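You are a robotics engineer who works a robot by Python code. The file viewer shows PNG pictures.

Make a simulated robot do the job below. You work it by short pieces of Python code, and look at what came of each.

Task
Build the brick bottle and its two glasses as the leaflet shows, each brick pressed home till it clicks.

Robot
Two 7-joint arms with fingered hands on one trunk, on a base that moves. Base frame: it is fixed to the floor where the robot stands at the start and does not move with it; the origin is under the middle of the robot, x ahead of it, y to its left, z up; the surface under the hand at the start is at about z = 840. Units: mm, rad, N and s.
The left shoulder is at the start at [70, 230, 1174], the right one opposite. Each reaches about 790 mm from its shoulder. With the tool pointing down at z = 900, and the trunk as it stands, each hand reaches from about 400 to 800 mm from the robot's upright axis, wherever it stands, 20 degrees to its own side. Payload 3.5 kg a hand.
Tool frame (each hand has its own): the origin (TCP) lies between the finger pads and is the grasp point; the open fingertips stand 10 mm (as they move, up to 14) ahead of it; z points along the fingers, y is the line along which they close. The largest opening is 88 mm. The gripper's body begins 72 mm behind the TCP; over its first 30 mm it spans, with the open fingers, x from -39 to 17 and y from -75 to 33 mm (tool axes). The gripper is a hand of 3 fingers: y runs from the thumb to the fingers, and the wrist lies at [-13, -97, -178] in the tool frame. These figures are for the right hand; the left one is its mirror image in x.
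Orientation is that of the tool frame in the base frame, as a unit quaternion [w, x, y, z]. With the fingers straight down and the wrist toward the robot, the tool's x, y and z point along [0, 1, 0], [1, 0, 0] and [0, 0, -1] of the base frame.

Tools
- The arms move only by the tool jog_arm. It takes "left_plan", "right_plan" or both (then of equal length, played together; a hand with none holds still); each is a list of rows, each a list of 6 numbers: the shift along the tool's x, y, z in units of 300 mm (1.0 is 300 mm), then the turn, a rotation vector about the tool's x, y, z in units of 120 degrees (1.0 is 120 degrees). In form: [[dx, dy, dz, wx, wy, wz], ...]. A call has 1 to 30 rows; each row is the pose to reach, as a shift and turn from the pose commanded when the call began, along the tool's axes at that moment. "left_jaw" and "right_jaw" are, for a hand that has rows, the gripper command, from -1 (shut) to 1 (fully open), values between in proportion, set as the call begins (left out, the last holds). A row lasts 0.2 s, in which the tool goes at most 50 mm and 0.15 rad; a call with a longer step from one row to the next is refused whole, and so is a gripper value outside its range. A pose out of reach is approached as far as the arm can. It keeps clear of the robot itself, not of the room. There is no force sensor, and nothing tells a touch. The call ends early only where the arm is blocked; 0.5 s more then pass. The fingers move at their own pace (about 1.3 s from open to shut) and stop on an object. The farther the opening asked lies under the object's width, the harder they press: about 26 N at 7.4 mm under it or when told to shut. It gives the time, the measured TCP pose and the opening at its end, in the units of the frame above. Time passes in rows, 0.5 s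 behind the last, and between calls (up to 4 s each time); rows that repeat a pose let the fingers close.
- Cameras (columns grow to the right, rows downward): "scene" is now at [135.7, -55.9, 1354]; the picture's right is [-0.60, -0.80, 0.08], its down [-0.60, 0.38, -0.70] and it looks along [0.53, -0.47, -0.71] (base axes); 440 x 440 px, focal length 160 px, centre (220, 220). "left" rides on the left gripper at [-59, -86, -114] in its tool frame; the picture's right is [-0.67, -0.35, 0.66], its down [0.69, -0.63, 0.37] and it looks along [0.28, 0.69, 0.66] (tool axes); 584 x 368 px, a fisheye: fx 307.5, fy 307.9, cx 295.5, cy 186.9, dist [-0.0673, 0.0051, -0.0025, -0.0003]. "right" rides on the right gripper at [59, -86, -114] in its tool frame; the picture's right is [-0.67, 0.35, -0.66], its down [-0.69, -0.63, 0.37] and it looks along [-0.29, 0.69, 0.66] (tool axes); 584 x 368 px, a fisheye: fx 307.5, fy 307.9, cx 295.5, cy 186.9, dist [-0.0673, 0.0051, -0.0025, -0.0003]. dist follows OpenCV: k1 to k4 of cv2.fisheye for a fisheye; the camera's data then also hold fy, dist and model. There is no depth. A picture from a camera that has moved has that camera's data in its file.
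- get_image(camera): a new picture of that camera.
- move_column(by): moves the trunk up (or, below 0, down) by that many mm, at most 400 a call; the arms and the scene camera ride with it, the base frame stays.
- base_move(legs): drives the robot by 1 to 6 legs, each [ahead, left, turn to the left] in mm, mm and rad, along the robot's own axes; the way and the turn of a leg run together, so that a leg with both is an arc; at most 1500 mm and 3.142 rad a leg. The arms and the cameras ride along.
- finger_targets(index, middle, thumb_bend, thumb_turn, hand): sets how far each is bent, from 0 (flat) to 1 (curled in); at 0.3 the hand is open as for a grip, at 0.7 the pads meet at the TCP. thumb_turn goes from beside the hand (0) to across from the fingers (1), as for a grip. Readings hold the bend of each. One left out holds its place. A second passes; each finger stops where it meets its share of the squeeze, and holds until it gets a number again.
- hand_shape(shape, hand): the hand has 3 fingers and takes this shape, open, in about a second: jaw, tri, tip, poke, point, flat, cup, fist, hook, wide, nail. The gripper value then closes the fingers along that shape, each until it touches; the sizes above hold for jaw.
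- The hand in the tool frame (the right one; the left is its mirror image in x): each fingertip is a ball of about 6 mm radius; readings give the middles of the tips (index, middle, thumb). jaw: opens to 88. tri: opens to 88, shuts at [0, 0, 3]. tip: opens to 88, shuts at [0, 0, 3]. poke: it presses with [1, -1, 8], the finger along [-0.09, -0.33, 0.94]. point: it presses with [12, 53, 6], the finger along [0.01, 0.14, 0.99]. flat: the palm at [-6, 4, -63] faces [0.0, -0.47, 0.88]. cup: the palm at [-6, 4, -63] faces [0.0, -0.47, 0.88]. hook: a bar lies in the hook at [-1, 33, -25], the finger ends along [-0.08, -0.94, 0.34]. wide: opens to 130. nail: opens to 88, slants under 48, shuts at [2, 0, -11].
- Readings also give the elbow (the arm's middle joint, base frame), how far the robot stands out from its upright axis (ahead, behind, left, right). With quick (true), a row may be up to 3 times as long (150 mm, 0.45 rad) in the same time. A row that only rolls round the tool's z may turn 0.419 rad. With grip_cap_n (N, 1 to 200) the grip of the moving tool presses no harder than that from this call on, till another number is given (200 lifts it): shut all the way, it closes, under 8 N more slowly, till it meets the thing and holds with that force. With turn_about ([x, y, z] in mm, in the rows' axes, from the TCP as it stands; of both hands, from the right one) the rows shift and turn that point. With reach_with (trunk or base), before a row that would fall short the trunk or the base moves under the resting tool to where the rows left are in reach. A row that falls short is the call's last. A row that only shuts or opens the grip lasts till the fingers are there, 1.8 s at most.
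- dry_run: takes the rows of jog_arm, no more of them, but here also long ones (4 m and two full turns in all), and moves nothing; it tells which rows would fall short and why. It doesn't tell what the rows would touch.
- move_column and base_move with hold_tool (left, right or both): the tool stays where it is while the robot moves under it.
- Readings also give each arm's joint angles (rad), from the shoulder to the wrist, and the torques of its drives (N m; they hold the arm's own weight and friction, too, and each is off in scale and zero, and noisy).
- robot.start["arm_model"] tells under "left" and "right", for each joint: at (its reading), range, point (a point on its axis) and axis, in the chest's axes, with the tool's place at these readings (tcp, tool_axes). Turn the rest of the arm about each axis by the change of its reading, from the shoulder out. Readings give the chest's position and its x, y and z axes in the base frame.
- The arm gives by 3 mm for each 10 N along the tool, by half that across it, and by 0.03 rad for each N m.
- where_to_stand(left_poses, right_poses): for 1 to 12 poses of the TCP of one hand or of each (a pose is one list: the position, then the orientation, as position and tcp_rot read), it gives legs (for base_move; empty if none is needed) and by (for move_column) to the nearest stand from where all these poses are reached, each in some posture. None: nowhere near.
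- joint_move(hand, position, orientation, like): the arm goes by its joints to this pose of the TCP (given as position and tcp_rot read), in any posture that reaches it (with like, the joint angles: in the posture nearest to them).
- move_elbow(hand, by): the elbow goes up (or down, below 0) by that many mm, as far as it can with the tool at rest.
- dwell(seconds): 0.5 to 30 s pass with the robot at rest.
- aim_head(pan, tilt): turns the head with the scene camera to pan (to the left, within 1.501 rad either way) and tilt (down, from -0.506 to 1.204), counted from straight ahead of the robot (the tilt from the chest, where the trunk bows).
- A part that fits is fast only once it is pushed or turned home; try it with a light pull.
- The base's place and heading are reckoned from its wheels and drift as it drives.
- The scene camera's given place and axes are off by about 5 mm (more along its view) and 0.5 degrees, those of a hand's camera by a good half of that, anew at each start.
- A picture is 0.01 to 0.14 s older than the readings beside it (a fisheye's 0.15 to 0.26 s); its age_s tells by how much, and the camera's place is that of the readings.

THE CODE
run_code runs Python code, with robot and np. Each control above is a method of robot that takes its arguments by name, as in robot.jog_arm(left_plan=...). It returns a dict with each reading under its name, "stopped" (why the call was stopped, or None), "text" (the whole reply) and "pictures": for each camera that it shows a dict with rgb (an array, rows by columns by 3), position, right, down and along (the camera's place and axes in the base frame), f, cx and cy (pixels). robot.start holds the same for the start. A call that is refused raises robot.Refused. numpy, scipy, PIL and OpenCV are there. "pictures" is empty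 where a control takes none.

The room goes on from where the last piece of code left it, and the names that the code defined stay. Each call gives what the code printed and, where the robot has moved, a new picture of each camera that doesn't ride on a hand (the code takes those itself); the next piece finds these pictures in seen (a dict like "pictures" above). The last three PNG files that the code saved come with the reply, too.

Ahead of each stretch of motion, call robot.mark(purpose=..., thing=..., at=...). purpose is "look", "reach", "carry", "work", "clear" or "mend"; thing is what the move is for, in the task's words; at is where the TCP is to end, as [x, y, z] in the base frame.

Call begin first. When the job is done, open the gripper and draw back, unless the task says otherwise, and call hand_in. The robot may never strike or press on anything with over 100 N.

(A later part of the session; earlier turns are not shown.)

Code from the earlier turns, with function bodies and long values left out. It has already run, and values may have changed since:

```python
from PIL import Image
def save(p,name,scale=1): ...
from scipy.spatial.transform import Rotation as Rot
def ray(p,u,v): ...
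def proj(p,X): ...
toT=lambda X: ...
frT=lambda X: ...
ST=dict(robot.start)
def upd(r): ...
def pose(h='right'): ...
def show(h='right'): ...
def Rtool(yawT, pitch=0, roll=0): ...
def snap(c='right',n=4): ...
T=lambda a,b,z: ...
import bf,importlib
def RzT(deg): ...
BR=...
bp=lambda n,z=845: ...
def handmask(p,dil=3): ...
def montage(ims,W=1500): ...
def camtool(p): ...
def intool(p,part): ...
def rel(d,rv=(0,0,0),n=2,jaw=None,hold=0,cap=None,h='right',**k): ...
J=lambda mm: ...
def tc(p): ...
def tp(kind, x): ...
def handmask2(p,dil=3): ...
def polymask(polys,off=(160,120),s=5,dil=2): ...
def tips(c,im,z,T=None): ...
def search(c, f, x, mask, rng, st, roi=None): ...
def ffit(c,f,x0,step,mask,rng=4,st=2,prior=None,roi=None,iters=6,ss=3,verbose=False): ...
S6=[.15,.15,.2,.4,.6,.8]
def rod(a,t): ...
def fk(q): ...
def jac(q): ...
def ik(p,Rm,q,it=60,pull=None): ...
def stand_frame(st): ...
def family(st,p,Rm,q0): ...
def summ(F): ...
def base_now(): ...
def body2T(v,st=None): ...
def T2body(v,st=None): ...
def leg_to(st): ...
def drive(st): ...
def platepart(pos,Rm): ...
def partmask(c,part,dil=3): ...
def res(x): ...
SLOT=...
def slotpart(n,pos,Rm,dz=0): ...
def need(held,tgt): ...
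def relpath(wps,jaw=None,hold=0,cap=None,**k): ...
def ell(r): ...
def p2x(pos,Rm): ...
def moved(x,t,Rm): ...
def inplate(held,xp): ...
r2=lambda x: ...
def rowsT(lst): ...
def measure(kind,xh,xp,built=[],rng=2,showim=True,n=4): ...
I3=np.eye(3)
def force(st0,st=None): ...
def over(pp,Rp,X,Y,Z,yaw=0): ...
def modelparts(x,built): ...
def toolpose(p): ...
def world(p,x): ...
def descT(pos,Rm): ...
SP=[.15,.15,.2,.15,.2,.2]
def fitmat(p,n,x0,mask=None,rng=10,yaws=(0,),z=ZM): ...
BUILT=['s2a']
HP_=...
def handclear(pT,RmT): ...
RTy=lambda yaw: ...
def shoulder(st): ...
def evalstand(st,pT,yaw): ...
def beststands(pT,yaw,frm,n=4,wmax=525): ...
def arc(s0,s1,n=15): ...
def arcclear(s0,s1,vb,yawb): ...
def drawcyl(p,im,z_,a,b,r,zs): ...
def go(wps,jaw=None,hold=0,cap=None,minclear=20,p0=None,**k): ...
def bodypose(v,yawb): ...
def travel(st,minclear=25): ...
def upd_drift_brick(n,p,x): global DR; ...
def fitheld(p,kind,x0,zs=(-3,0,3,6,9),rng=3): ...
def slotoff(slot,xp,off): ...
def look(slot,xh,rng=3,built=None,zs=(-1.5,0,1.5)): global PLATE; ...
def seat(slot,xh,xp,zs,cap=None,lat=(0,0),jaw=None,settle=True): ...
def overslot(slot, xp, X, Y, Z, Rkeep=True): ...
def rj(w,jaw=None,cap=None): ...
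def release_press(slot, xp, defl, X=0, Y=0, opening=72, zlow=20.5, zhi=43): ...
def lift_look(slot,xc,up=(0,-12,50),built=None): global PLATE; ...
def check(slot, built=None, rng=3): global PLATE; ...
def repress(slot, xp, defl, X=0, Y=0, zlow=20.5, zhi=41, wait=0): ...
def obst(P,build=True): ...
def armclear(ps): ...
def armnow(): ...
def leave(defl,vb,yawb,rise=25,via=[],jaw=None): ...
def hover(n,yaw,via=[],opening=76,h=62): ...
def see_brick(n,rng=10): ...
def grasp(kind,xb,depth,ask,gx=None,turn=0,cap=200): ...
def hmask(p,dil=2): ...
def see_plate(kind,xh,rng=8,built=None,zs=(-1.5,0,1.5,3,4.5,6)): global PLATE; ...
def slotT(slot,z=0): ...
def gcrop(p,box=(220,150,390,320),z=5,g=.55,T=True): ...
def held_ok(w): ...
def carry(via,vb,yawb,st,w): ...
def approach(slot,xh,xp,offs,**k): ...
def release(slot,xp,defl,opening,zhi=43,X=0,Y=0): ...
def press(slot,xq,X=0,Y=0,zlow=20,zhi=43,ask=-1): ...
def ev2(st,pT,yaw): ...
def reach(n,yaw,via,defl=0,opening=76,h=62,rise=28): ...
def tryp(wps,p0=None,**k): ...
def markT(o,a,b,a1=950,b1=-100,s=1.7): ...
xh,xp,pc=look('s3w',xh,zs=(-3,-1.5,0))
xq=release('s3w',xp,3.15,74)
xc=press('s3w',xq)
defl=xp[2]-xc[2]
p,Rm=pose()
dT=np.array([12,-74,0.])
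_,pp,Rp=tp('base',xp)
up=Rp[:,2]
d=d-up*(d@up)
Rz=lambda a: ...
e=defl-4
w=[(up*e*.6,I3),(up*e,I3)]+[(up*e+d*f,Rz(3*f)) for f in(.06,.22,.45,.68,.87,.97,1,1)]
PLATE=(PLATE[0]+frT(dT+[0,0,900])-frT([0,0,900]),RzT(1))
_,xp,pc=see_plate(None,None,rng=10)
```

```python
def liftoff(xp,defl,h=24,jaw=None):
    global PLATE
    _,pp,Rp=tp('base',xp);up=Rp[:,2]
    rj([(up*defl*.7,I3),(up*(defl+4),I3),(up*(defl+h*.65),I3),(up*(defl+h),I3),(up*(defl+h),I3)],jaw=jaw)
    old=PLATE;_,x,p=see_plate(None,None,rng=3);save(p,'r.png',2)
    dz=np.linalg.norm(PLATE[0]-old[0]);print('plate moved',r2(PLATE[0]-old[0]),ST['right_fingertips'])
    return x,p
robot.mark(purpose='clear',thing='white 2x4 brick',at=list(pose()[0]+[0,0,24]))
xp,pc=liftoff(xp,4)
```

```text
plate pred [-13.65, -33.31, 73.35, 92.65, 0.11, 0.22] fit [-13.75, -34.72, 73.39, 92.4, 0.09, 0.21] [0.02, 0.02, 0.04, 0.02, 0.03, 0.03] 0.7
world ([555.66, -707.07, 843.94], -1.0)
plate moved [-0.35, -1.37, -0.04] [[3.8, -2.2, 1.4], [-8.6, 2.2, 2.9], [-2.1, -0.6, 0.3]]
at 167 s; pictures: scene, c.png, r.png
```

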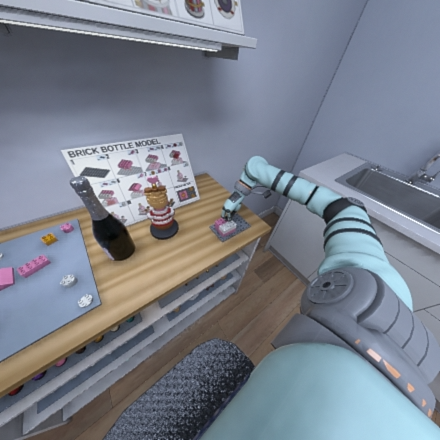

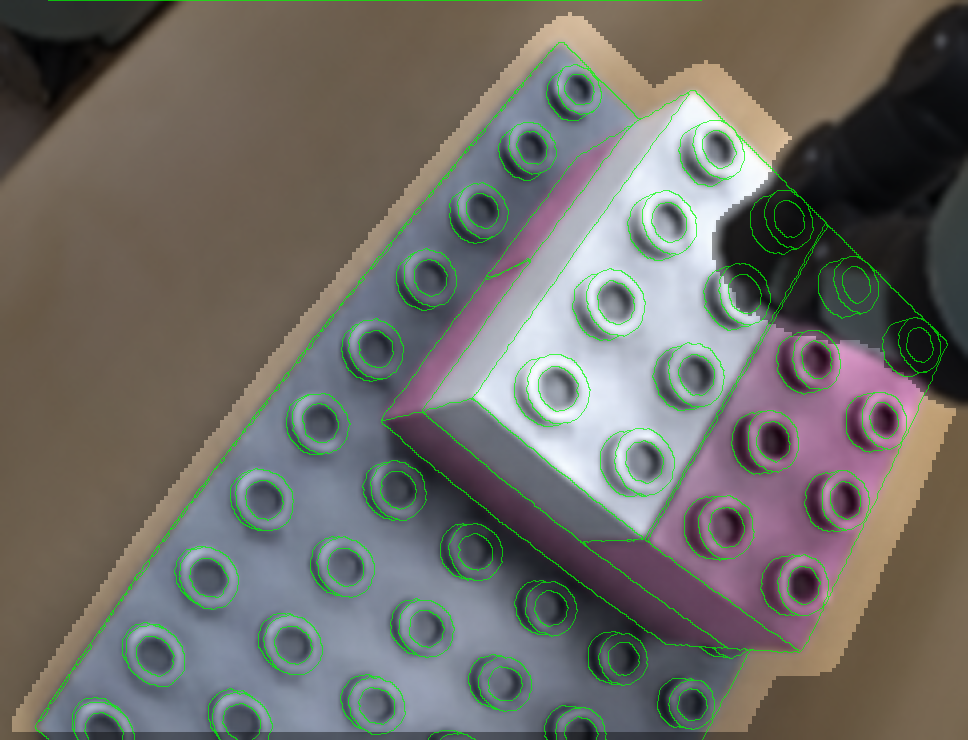

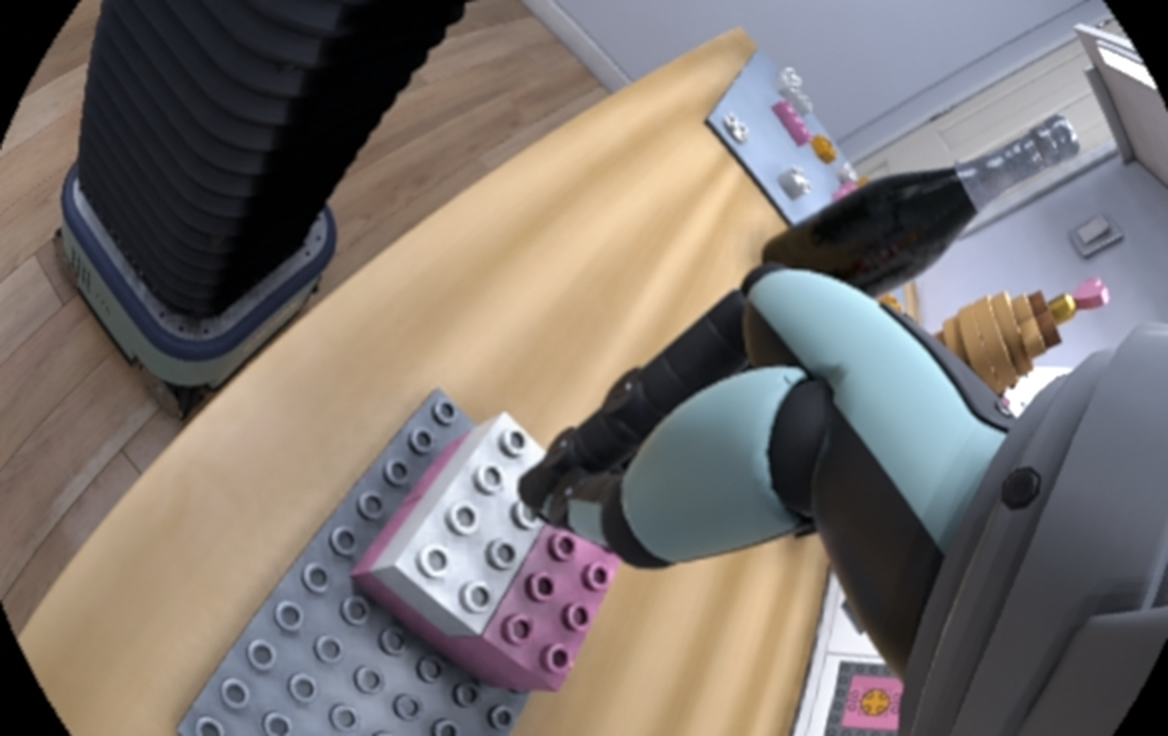

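```python
print(HP_.round(0).tolist());print(base_now())
```

```text
[[0.0, 50.0, 0.0, 12.0], [0.0, -50.0, 0.0, 12.0], [0.0, 45.0, -30.0, 20.0], [0.0, 38.0, -62.0, 26.0], [0.0, -48.0, -35.0, 16.0], [-11.0, -20.0, -95.0, 45.0], [-12.0, -62.0, -135.0, 45.0], [-13.0, -97.0, -178.0, 52.0], [59.0, -86.0, -122.0, 30.0], [25.0, -95.0, -150.0, 25.0]]
[ 102.7 -299.6    0. ]
at 167 s; pictures: none, as the robot has not moved
```

```python
for n,yws in [('Ws',(-8,82)),('Rd',(-8,82))]:
    for yw in yws:
        print(n,yw,beststands([BR[n][1],BR[n][2],860],yw,(103,-300,0),n=3))
for st in [(103,-300,0),(120,-280,0),(140,-270,0),(120,-240,0)]:
    print(st,'s4w',ev2(st,slotT('s4w',16),-1),'s4r',ev2(st,slotT('s4r',16),-1))
```

```text
Ws -8 [((170, 45, 0), 486, np.float64(0.34), 227, [1.7, -0.1, -1.5, 1.3, 1.5, -1.9, 2.6]), ((150, 45, 0), 497, np.float64(0.34), 239, [1.7, -0.1, -1.6, 1.3, 1.5, -1.8, 2.5]), ((130, 45, 0), 508, np.float64(0.34), 254, [1.7, -0.1, -1.6, 1.2, 1.4, -1.7, 2.4])]
Ws 82 [((170, -5, 0), 507, np.float64(0.49), 151, [1.7, 0.1, -1.6, 1.2, 1.7, -0.7, 0.2]), ((150, -5, 0), 521, np.float64(0.47), 170, [1.7, 0.1, -1.6, 1.1, 1.8, -0.7, 0.1]), ((150, -55, 10), 520, np.float64(0.54), 145, [1.7, 0.1, -1.6, 1.1, 1.7, -0.7, 0.3])]
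Rd -8 [((170, 70, 10), 517, np.float64(0.87), 139, [1.6, 0.5, -1.5, 1.1, 1.3, -1.4, 1.9]), ((170, 95, 10), 505, np.float64(0.95), 138, [1.6, 0.6, -1.6, 1.2, 1.3, -1.3, 1.9]), ((150, 95, 10), 522, np.float64(0.91), 159, [1.5, 0.5, -1.5, 1.1, 1.3, -1.3, 1.8])]
Rd 82 [((130, 70, 30), 524, np.float64(1.02), 97, [0.9, 0.8, -0.4, 1.1, 1.8, -1.5, -0.4]), ((130, 95, 30), 518, np.float64(1.06), 104, [0.9, 0.8, -0.3, 1.1, 1.8, -1.5, -0.4]), ((110, 45, 40), 515, np.float64(1.08), 91, [0.8, 0.7, 0.2, 1.1, 1.6, -1.8, -0.3])]
(103, -300, 0) s4w (np.float64(0.33), 226, [0.2, 1.1, -0.0, 2.2, 1.3, -1.5, 1.1]) s4r (np.float64(0.39), 233, [0.1, 1.3, 0.0, 2.1, 1.3, -1.3, 1.0])
(120, -280, 0) s4w (np.float64(0.31), 221, [0.0, 1.3, 0.0, 2.2, 1.3, -1.3, 1.1]) s4r (np.float64(0.39), 168, [-0.1, 1.5, 0.0, 2.1, 1.3, -1.0, 1.0])
(140, -270, 0) s4w (np.float64(0.28), 230, [-0.2, 1.7, -0.0, 2.2, 1.2, -0.9, 1.2]) s4r (np.float64(0.39), 102, [-0.7, 1.9, 0.4, 2.1, 1.1, -0.6, 1.2])
(120, -240, 0) s4w (np.float64(0.41), 166, [-0.1, 1.6, 0.0, 2.1, 1.3, -1.0, 1.0]) s4r (np.float64(0.5), 174, [-0.3, 1.9, -0.0, 2.0, 1.3, -0.6, 0.9])
at 167 s; pictures: none, as the robot has not moved
```

```python
robot.mark(purpose='reach',thing='white 2x2 brick',at=list(T(589,218,859)))
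w=[(T(535,-620,945),Rtool(70)),(T(530,-450,950),Rtool(30)),bodypose([432,40,945],-8)]
go(w,jaw=J(46))
travel((135,150,0))
hover('Ws',-8,opening=46)
xb,pb=see_brick('Ws')
```

```text
rows 15 clear 41 elbow [ 474.1 -542.8 1119.8]
right t=171.2 pos [ 417.1 -424.5  943.2] T [ 536.  -258.5  943.2] yawT -7.7 z-axis [    1.    -2. -1000.] open 45.6 q [1.543, 0.436, -1.272, 1.95, 1.658, -2.288, 2.691] base [-4.6, -316.7, -0.344]
leg [32.462, 449.602, -0.001] now [135.4 152.5  -0. ]
arc clear 45
rows 3 clear 339 elbow [ 501.5  -72.5 1086.5]
right t=175.5 pos [627.4   4.3 908. ] T [589.  216.1 908. ] yawT -7.8 z-axis [   -2.    -4. -1000.] open 45.6 q [1.471, 0.321, -1.283, 1.759, 1.48, -2.185, 2.546] base [178.9, 97.6, -0.345]
arm clear 228
Ws pred [1.07, -0.63, 62.52, 0.28, -0.03, 0.2] fit [-3.63, -0.58, 62.92, 0.47, -0.03, 0.2] [0.13, 0.17, 0.33, 0.18] 0.57
drift [  0.6 -12. ]
at 176 s; pictures: scene, r.png, c.png
```

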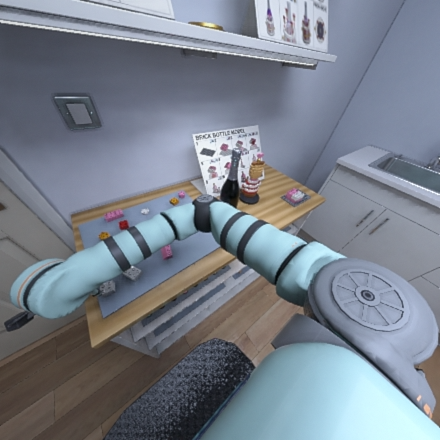

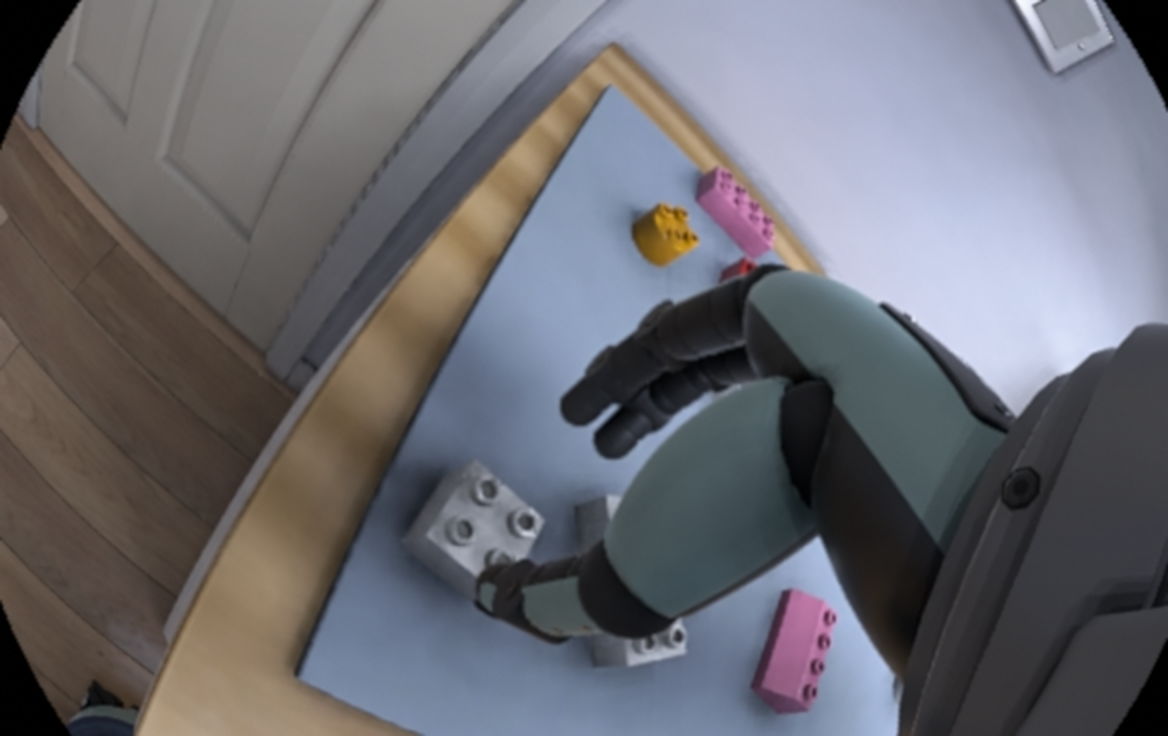

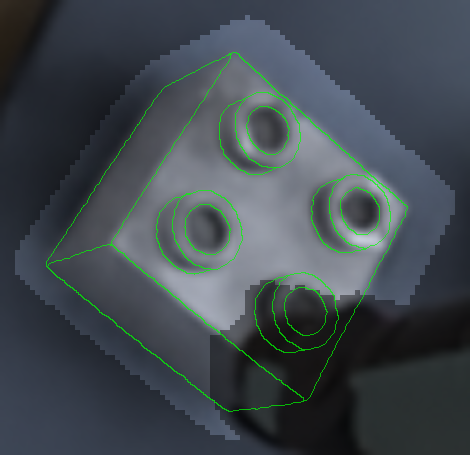

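```python
xh=grasp('22',xb,13.5,0,cap=8)
robot.mark(purpose='carry',thing='white 2x2 brick',at=list(frT(slotT('s4w',17))))
p,Rm=pose()
via=[(p+[0,0,45],Rm),(T(570,120,940),Rtool(-6))]
carry(via,[410,-385,950],-1,(115,-272,0),31.6)
del BR['Ws']
xh,xp,pc=see_plate('22',xh+[0,-2,2,0,0,0],rng=12,zs=(-1.5,0,1.5,3));save(pc,'r.png',2)
```

```text
right t=178.5 pos [625.5  -0.9 860.4] T [589.  210.6 860.4] yawT -8.2 z-axis [    3.     2. -1000.] open 18.0 q [1.379, 0.309, -1.34, 1.726, 1.316, -2.089, 2.506] base [179.0, 97.6, -0.345]
z before 857.9 [[4.7, 16.1, 3.2], [-10.5, 14.8, 4.7], [0.2, -20.8, 3.2]] [0.6, 0.61, 0.61, 1.0]
rows 14 clear 52 elbow [ 224.4 -369.2 1250.2]
right t=182.3 pos [ 434.2 -401.1  947.6] T [ 544.2 -230.7  947.6] yawT -1.4 z-axis [   -3.     1. -1000.] open 17.4 q [0.693, 1.972, -0.846, 2.306, 1.262, -0.792, 1.285] base [178.9, 97.6, -0.345]
leg [-20.338, -424.327, 0.0] now [ 112.9 -264.3   -0.2]
arc clear 33
right t=185.9 pos [ 275.4 -784.7  947.8] T [ 524.4 -645.4  947.8] yawT -1.7 z-axis [   -3.     1. -1000.] open 16.6 q [0.695, 1.974, -0.845, 2.307, 1.264, -0.792, 1.285] base [16.9, -286.7, -0.349]
held [4.25, -6.94, 11.79, 2.62, 2.73, 1.32] [0.22, 0.53, 0.53, 0.23, 0.35, 0.27] 0.72
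plate pred [-61.24, 32.9, 103.72, -0.85, -0.09, 0.05] fit [-59.44, 33.56, 103.26, -0.56, -0.01, 0.21] [0.05, 0.05, 0.09, 0.03, 0.08, 0.05] 0.53
world ([556.38, -705.29, 844.4], -1.3)
at 186 s; pictures: scene, c.png, r.png
```

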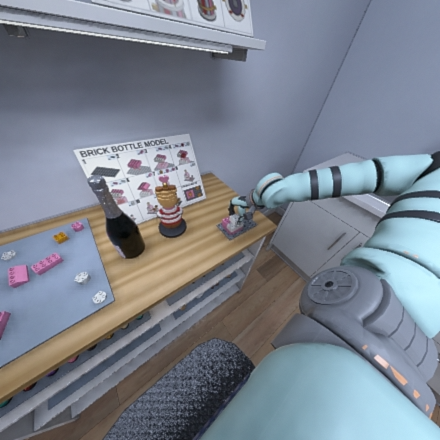

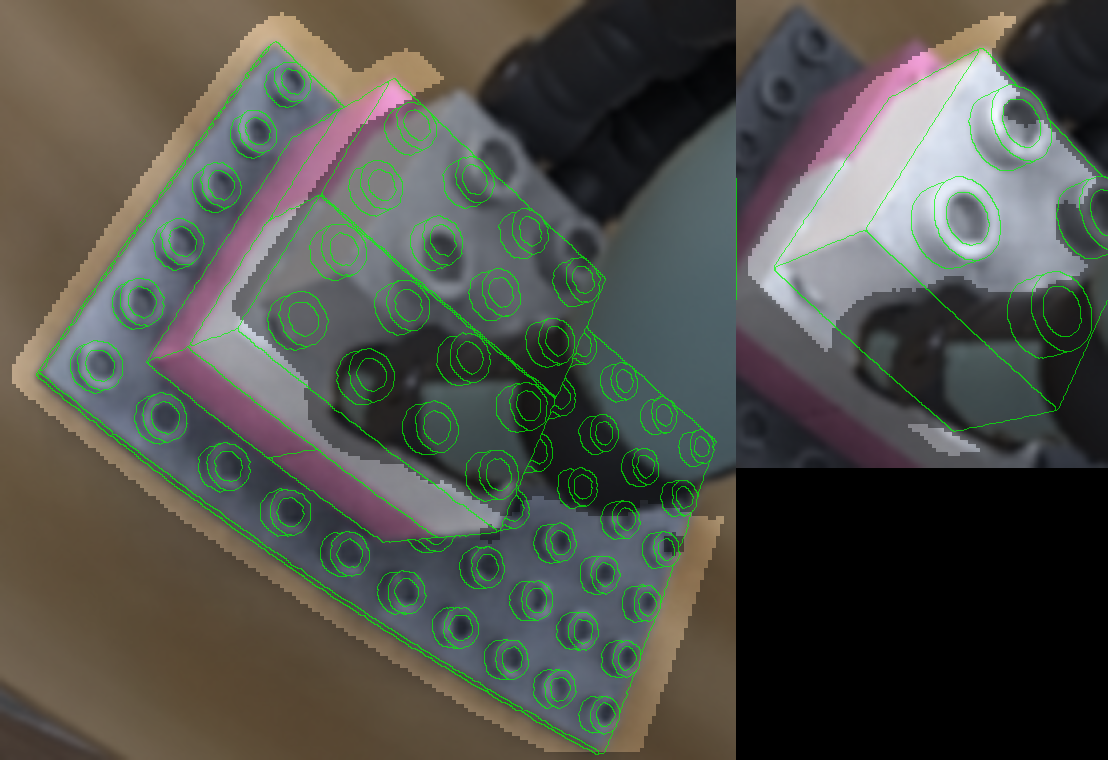

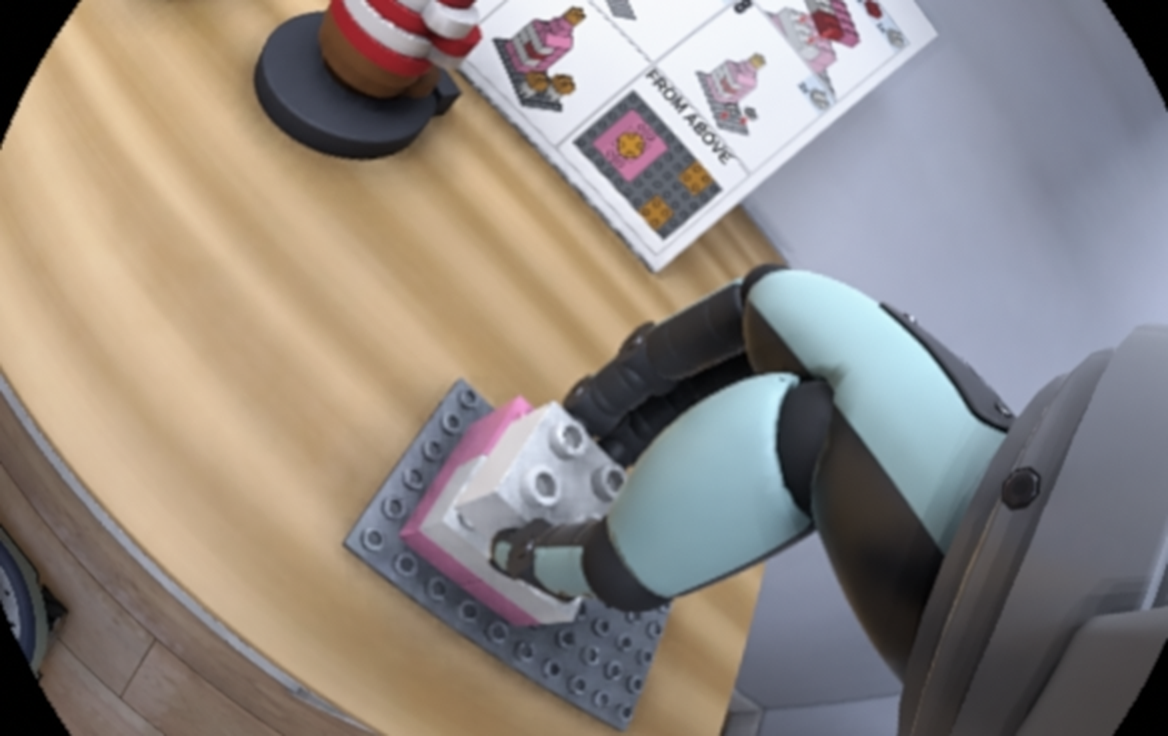

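```python
def ymid():
    f=np.array(ST['right_fingertips']);return ((f[0,1]+f[1,1])/2+f[2,1])/2-2.1
def fitheld(p,kind,x0,zs=(-3,0,3,6,9),rng=3,ysd=.3):
    c=tc(p);m=hmask(p);x0=np.array(x0,float);x0[1]=ymid()
    v=bf.View(c,ray,proj,[tp(kind,x0+[0,0,z,0,0,0]) for z in(zs[0],zs[-1])],mask=m,ss=1,margin=8,hp=8);best=(1e9,x0)
    for z in np.arange(zs[0],zs[-1]+.1,1):
        for dx in np.arange(-rng,rng+.1,1.):
            y=x0+[dx,0,z,0,0,0];v.lin([tp(kind,y)]);cost=np.mean(np.linalg.norm(v.r,axis=1)**1.3)
            if cost<best[0]:best=(cost,y)
    x,sd,v=ffit(c,lambda x:[tp(kind,x)],best[1],S6,m,rng=0,iters=8,prior=(best[1],[5,ysd,5,10,5,5]));print('held',r2(x),r2(sd),round(v.cost,2),'ymid %.1f'%ymid())
    return x,v
xh,vh=fitheld(pc,'22',[1.3,-4,15.5,1,1,0],zs=(-3,3))
xp=approach('s4w',xh,xp,[(-2,-3,26),(0,0,9)],vmax=30)
xh,xp,pc=look('s4w',xh)
```

```text
held [3.42, -5.15, 13.41, 2.13, 1.52, 1.08] [0.14, 0.25, 0.27, 0.19, 0.23, 0.28] 0.72 ymid -5.0
right t=188.0 pos [ 290.8 -806.5  906.7] T [ 546.3 -660.7  906.7] yawT 1.0 z-axis [  24.  -23. -999.] open 17.5 q [0.632, 1.848, -0.887, 2.183, 1.093, -0.707, 1.229] base [16.9, -286.8, -0.349]
held [2.36, -4.1, 13.66, 2.31, 0.8, 0.16] [0.12, 0.25, 0.27, 0.16, 0.25, 0.24] 0.68 ymid -4.4
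plate pred [-43.38, 6.64, 62.96, 2.2, 1.77, 0.98] fit [-43.11, 7.39, 62.31, 2.15, 1.62, 0.63] [0.03, 0.03, 0.04, 0.02, 0.05, 0.03] 0.5
world ([557.11, -705.0, 845.08], -1.2) | off slot [2.51, 1.43, 9.39] [-0.16, 0.84, -0.44]
at 188 s; pictures: scene, c.png
```

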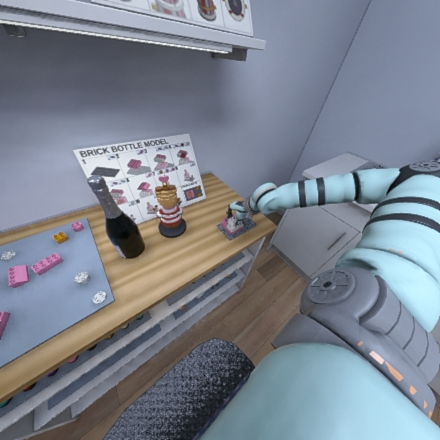

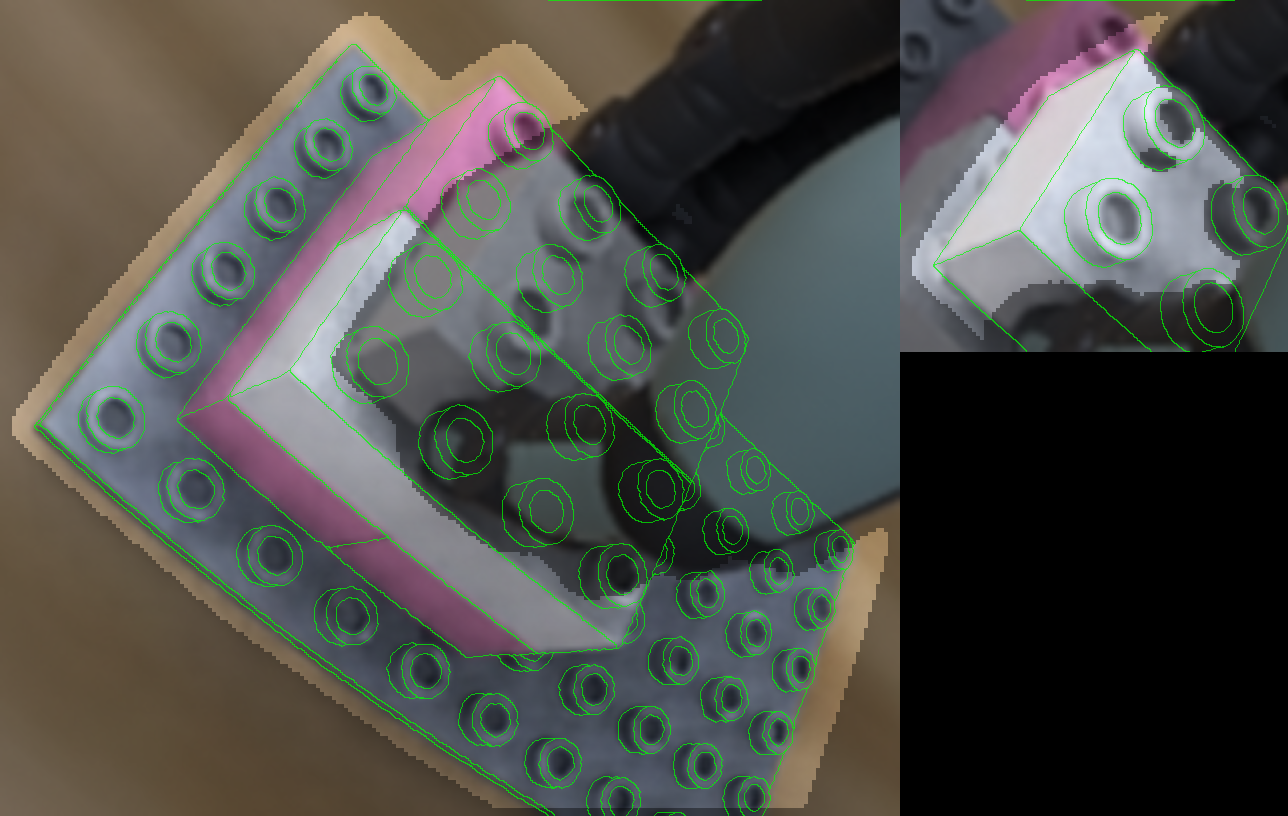

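```python
print(S6,SP)
def joint(slot,xh,xp,p=None,built=None,ysd=.6):
    global PLATE
    kind=SLOT[slot][0];built=BUILT if built is None else built
    p=p or snap('right',10);c=tc(p);m=hmask(p);x0=np.r_[xp,xh];pr=x0.copy();pr[7]=ymid()
    x,sd,v=ffit(c,lambda x:modelparts(x[:6],built)+[tp(kind,x[6:])],x0,list(SP)+list(S6),m,rng=0,ss=2,iters=8,prior=(pr,[30,30,3,10,.5,.5,5,ysd,5,10,5,5]))
    xp,xh=x[:6],x[6:];PLATE=world(p,xp);pos,ang=inplate(tp(kind,xh),xp);ang[0]=(ang[0]+45)%90-45
    print('joint held',r2(xh),r2(sd[6:]),'plate',r2(xp),round(v.cost,2),'| off slot',r2(pos-SLOT[slot][1:4]),r2(ang))
    Image.fromarray(bf.overlay(v,5)).save('c.png');return xh,xp,p
xh2,xp2,pc=joint('s4w',xh,xp)
_=joint('s4w',xh+[-.8,1,1.5,0,0,0],xp,pc,ysd=3)
_=joint('s4w',xh-[-.8,1,1.5,0,0,0],xp,pc,ysd=3)
```

```text
[0.15, 0.15, 0.2, 0.4, 0.6, 0.8] [0.15, 0.15, 0.2, 0.15, 0.2, 0.2]
joint held [2.23, -3.27, 14.55, 2.0, 0.32, 0.84] [0.11, 0.25, 0.27, 0.13, 0.2, 0.17] plate [-43.16, 7.47, 62.4, 2.11, 1.57, 0.63] 0.5 | off slot [2.56, 2.27, 8.64] [0.12, 1.24, 0.26]
joint held [2.1, -2.95, 14.84, 1.94, 0.09, 0.82] [0.09, 0.21, 0.24, 0.12, 0.17, 0.17] plate [-43.17, 7.48, 62.42, 2.09, 1.56, 0.64] 0.5 | off slot [2.67, 2.62, 8.37] [0.16, 1.46, 0.24]
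joint held [2.05, -2.84, 14.96, 1.88, 0.04, 0.84] [0.09, 0.2, 0.23, 0.13, 0.17, 0.17] plate [-43.17, 7.45, 62.39, 2.11, 1.55, 0.62] 0.5 | off slot [2.73, 2.76, 8.24] [0.24, 1.49, 0.27]
at 188 s; pictures: c.png
```

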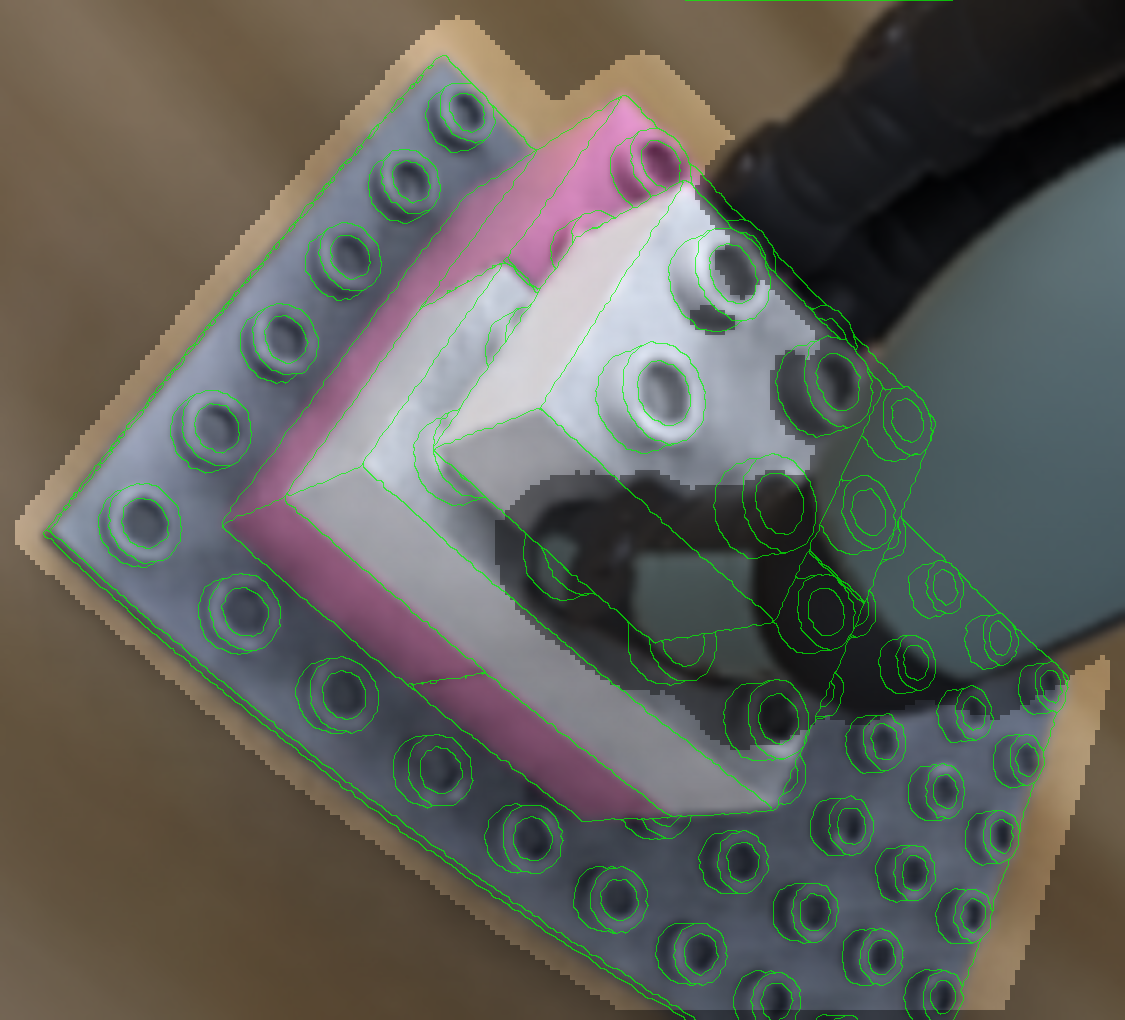

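```python
xh,xp=xh2,xp2
robot.mark(purpose='work',thing='white 2x2 brick',at=list(pose()[0]-[0,0,9]))
xc=seat('s4w',xh,xp,[7.5,6,3.5,1,-1])
xh,xp,pc=look('s4w',xh,zs=(-3,1));xh,xp,pc=joint('s4w',xh,xp);print('deflection',xp[2]-xc[2])
```

```text
right t=190.0 pos [ 289.7 -804.3  899.3] T [ 544.5 -659.   899.3] yawT 1.0 z-axis [    4.   -19. -1000.] open 18.0 q [0.634, 1.826, -0.888, 2.18, 1.105, -0.74, 1.225] base [16.9, -286.8, -0.349]
F [-2.1 -0.1 -4.9] [[4.8, 13.8, 3.0], [-10.0, 15.1, 2.7], [0.1, -18.5, 3.4]]
held [1.88, -4.22, 12.71, 2.18, 0.63, -0.27] [0.15, 0.24, 0.25, 0.18, 0.24, 0.29] 0.66 ymid -4.1
plate pred [-45.64, 10.77, 55.36, 2.21, 0.39, 0.9] fit [-45.75, 10.74, 56.3, 2.18, 0.62, 0.96] [0.03, 0.03, 0.04, 0.02, 0.05, 0.03] 0.49
world ([557.16, -705.19, 844.06], -1.2) | off slot [0.26, -1.25, 4.21] [-0.0, 0.04, -1.23]
joint held [1.92, -3.91, 12.95, 2.01, 0.28, 0.05] [0.14, 0.31, 0.3, 0.15, 0.26, 0.2] plate [-45.79, 10.82, 56.42, 2.15, 0.54, 0.98] 0.48 | off slot [0.16, -0.95, 4.11] [0.14, 0.3, -0.92]
deflection 3.6803499061177547
at 190 s; pictures: scene, c.png
```

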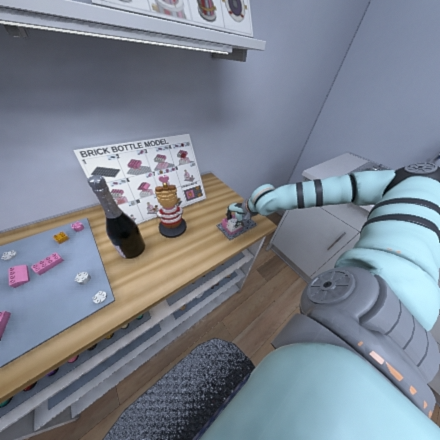

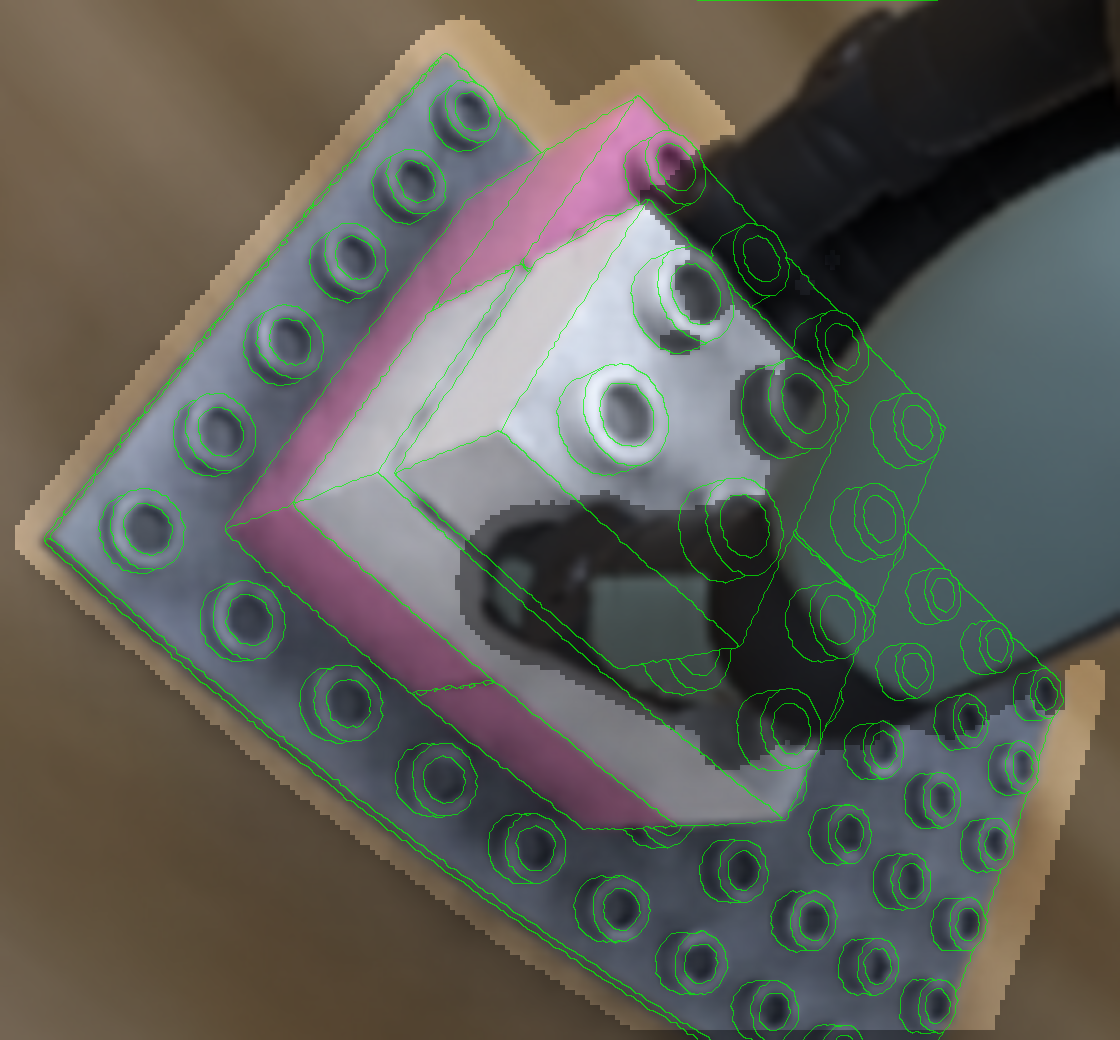

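```python
xq=np.array(xp);xq[2]-=3.7
xc=seat('s4w',xh,xq,[4.5,4.8,3,1,-1],lat=(0,0))
xh,xp,pc=joint('s4w',xh,xc+[0,0,3.5,0,0,0]);print('deflection',xp[2]-xc[2])
```

```text
right t=191.8 pos [ 289.7 -804.   898.6] T [ 544.4 -658.8  898.6] yawT 0.7 z-axis [   -1.    -6. -1000.] open 18.1 q [0.634, 1.822, -0.89, 2.169, 1.127, -0.735, 1.211] base [16.9, -286.8, -0.349]
F [ 1.   0.2 -0.4] [[4.8, 13.8, 3.0], [-9.5, 16.0, 4.6], [0.1, -18.5, 3.4]]
joint held [1.53, -3.62, 13.01, 1.47, 0.77, -0.68] [0.14, 0.32, 0.31, 0.16, 0.28, 0.22] plate [-46.35, 10.46, 54.46, 1.75, 0.01, 0.3] 0.49 | off slot [0.36, 0.46, 2.8] [0.27, -0.74, -1.0]
deflection 4.0006314259941576
at 192 s; pictures: scene, c.png
```

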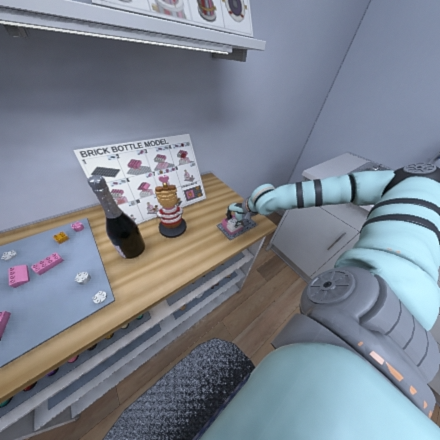

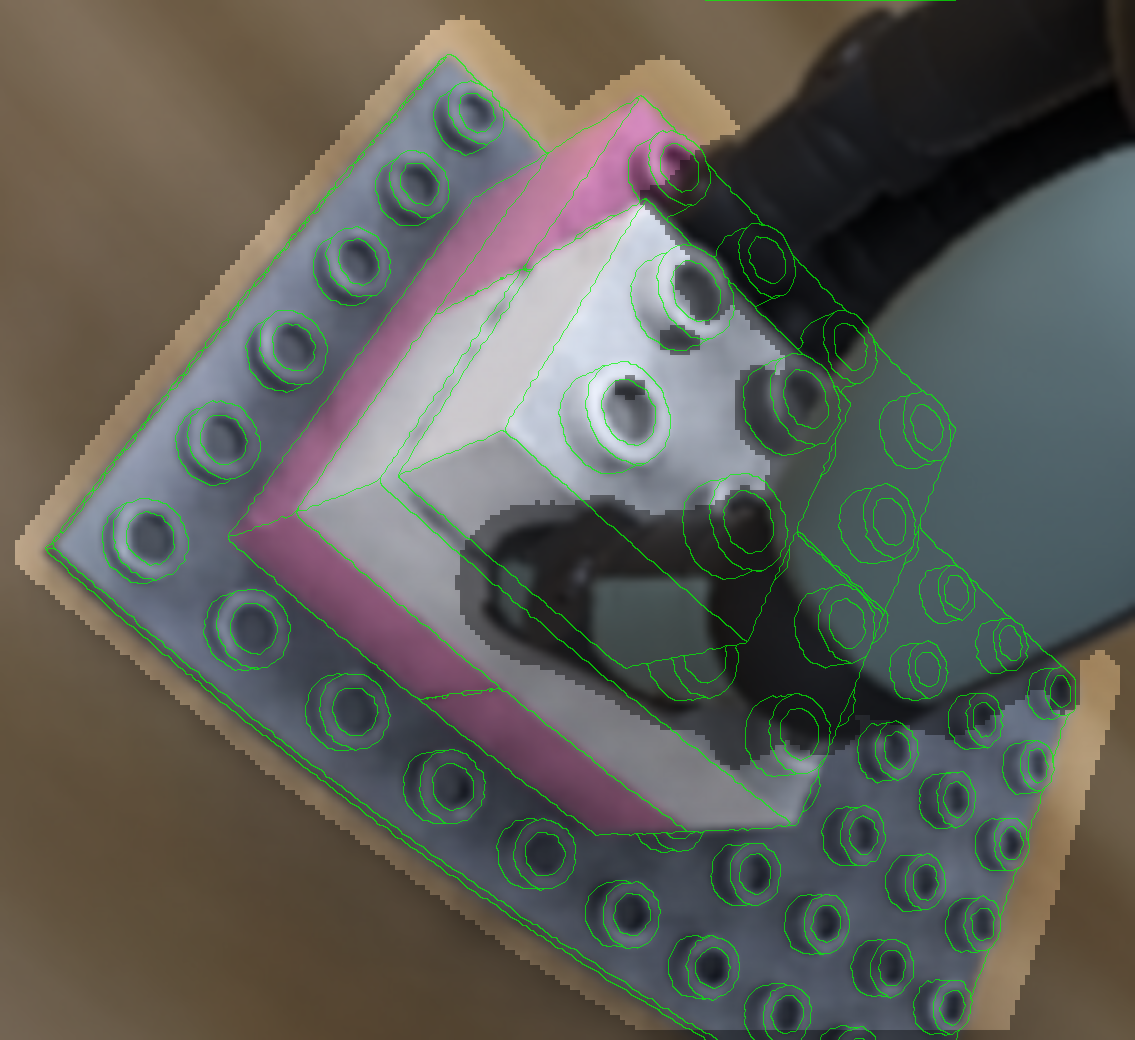

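```python
xq=release('s4w',xp,4.0,42)
xc=press('s4w',xq)
xp,pc=check('s4w');defl=xp[2]-xc[2];print('deflection',defl,ST['right_fingertips'])
```

```text
shut to 0.3
right t=196.9 pos [ 287.7 -801.7  914.7] T [ 541.7 -657.3  914.7] yawT -1.0 z-axis [   11.    -2. -1000.] open 0.3 q [0.644, 1.859, -0.871, 2.197, 1.154, -0.75, 1.248] base [16.9, -286.8, -0.349]
F [ -7.8   4.3 -18.3]
plate pred [-48.62, 13.2, 70.11, 0.22, 0.69, 0.05] fit [-48.54, 13.66, 71.03, 0.34, 0.67, -0.06] 0.51 world ([556.59, -705.33, 844.0], -1.2)
s4w height 0.04 tilt about X 0.31 about Y -0.62 [0.17, 0.3, 0.27]
deflection 12.777660145441324 [[4.6, -4.9, -0.2], [-7.6, 2.0, 2.3], [0.2, 6.6, -0.8]]
at 197 s; pictures: scene, c.png, r.png
```

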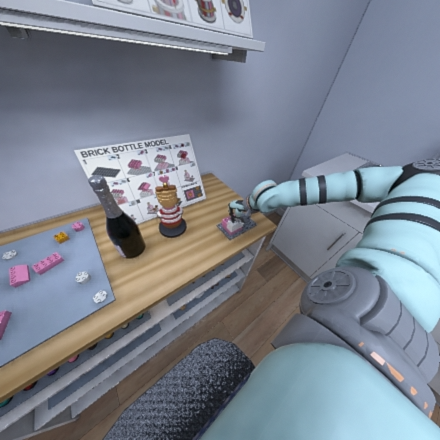

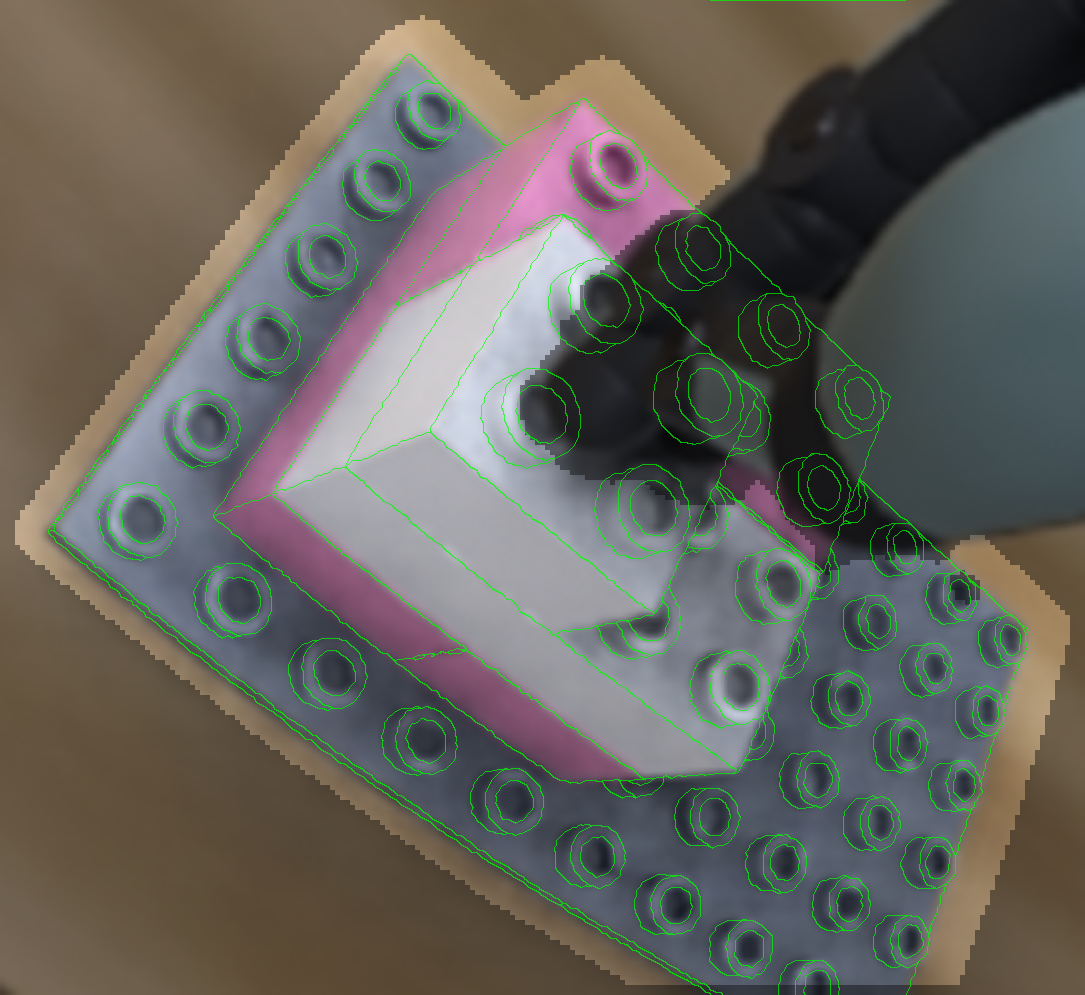

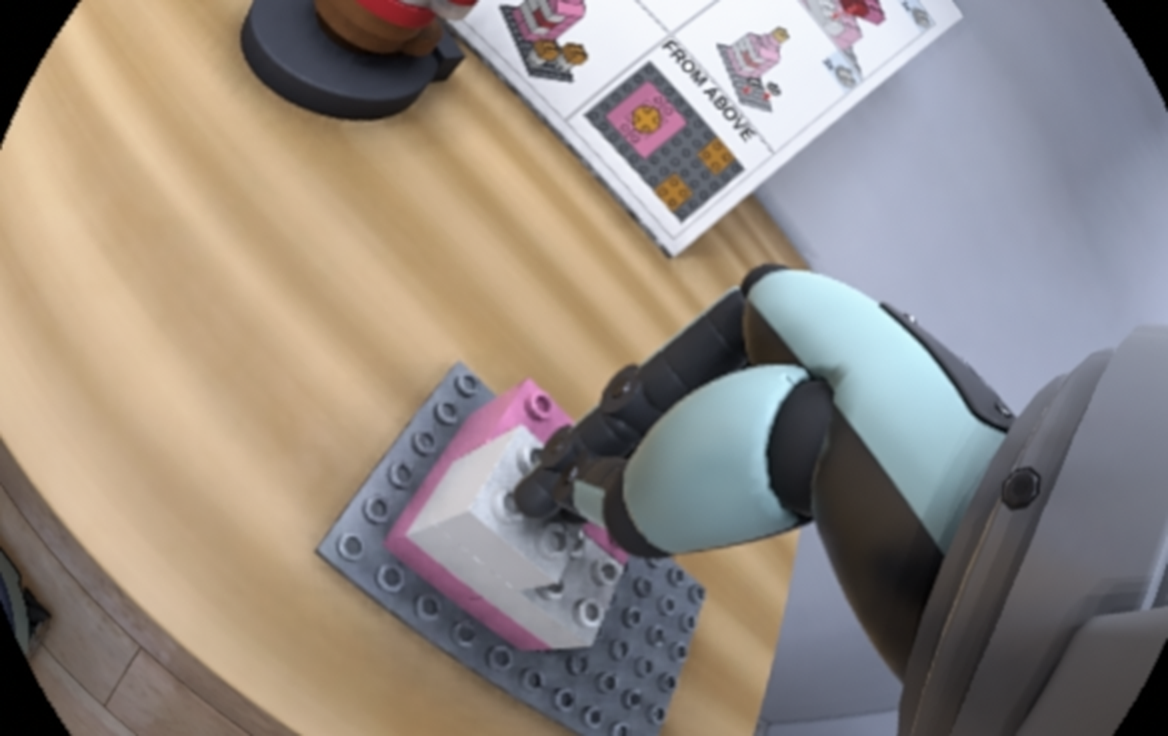

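```python
BUILT.append('s4w')
def off(slot,thing,xp,defl):
    robot.mark(purpose='clear',thing=thing,at=list(pose()[0]+[0,0,24]))
    old=PLATE[0].copy();x,p=liftoff(xp,defl)
    if np.linalg.norm(PLATE[0]-old)>4: raise RuntimeError('plate moved')
    return x,p
xp,pc=off('s4w','white 2x2 brick',xp,defl)
print(ev2((165,195,0),[818,110,860],-8))
robot.mark(purpose='reach',thing='red 2x2 brick',at=list(T(818,108,859)))
go([(T(535,-560,955),Rtool(-2)),bodypose([415,-120,950],-8)],jaw=J(46))
travel((162,190,0))
hover('Rd',-8,via=[(T(720,100,940),Rtool(-8))],opening=46)
xb,pb=see_brick('Rd')
```

```text
plate pred [-47.28, 14.8, 96.28, 0.24, -0.01, -0.34] fit [-47.74, 14.86, 95.96, 0.32, 0.17, -0.23] [0.03, 0.03, 0.06, 0.02, 0.03, 0.02] 0.55
world ([556.65, -705.79, 844.33], -1.3)
plate moved [-0.1, -0.46, 0.32] [[4.6, -4.9, -0.2], [-7.6, 2.0, 2.3], [0.2, 6.6, -0.8]]
(np.float64(0.97), 187, [1.5, 0.6, -1.5, 1.2, 1.3, -1.2, 1.7])
rows 9 clear 50 elbow [ 435.6 -670.8 1124.4]
right t=200.4 pos [ 366.3 -541.5  951. ] T [ 527.8 -385.8  951. ] yawT -8.2 z-axis [   -6.    -1. -1000.] open 45.7 q [1.351, 0.967, -1.157, 2.398, 1.616, -2.196, 2.538] base [16.9, -286.7, -0.349]
leg [48.234, 454.217, 0.004] now [163.7 179.8  -0.4]
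arc clear 36
rows 8 clear 110 elbow [ 525.3 -107.6 1083.3]
right t=205.6 pos [ 805.6 -172.8  907.9] T [816.6 109.7 907.9] yawT -7.8 z-axis [    3.    -1. -1000.] open 45.7 q [1.379, 0.518, -1.052, 1.25, 1.173, -1.58, 1.609] base [214.7, 113.8, -0.351]
arm clear 182
Rd pred [-1.47, 0.17, 62.79, 0.07, 0.24, 0.02] fit [-4.52, 4.62, 64.42, 0.77, 0.24, 0.02] [0.1, 0.14, 0.24, 0.15] 0.42
drift [  4.6 -15.6]
at 206 s; pictures: scene, r.png, c.png
```

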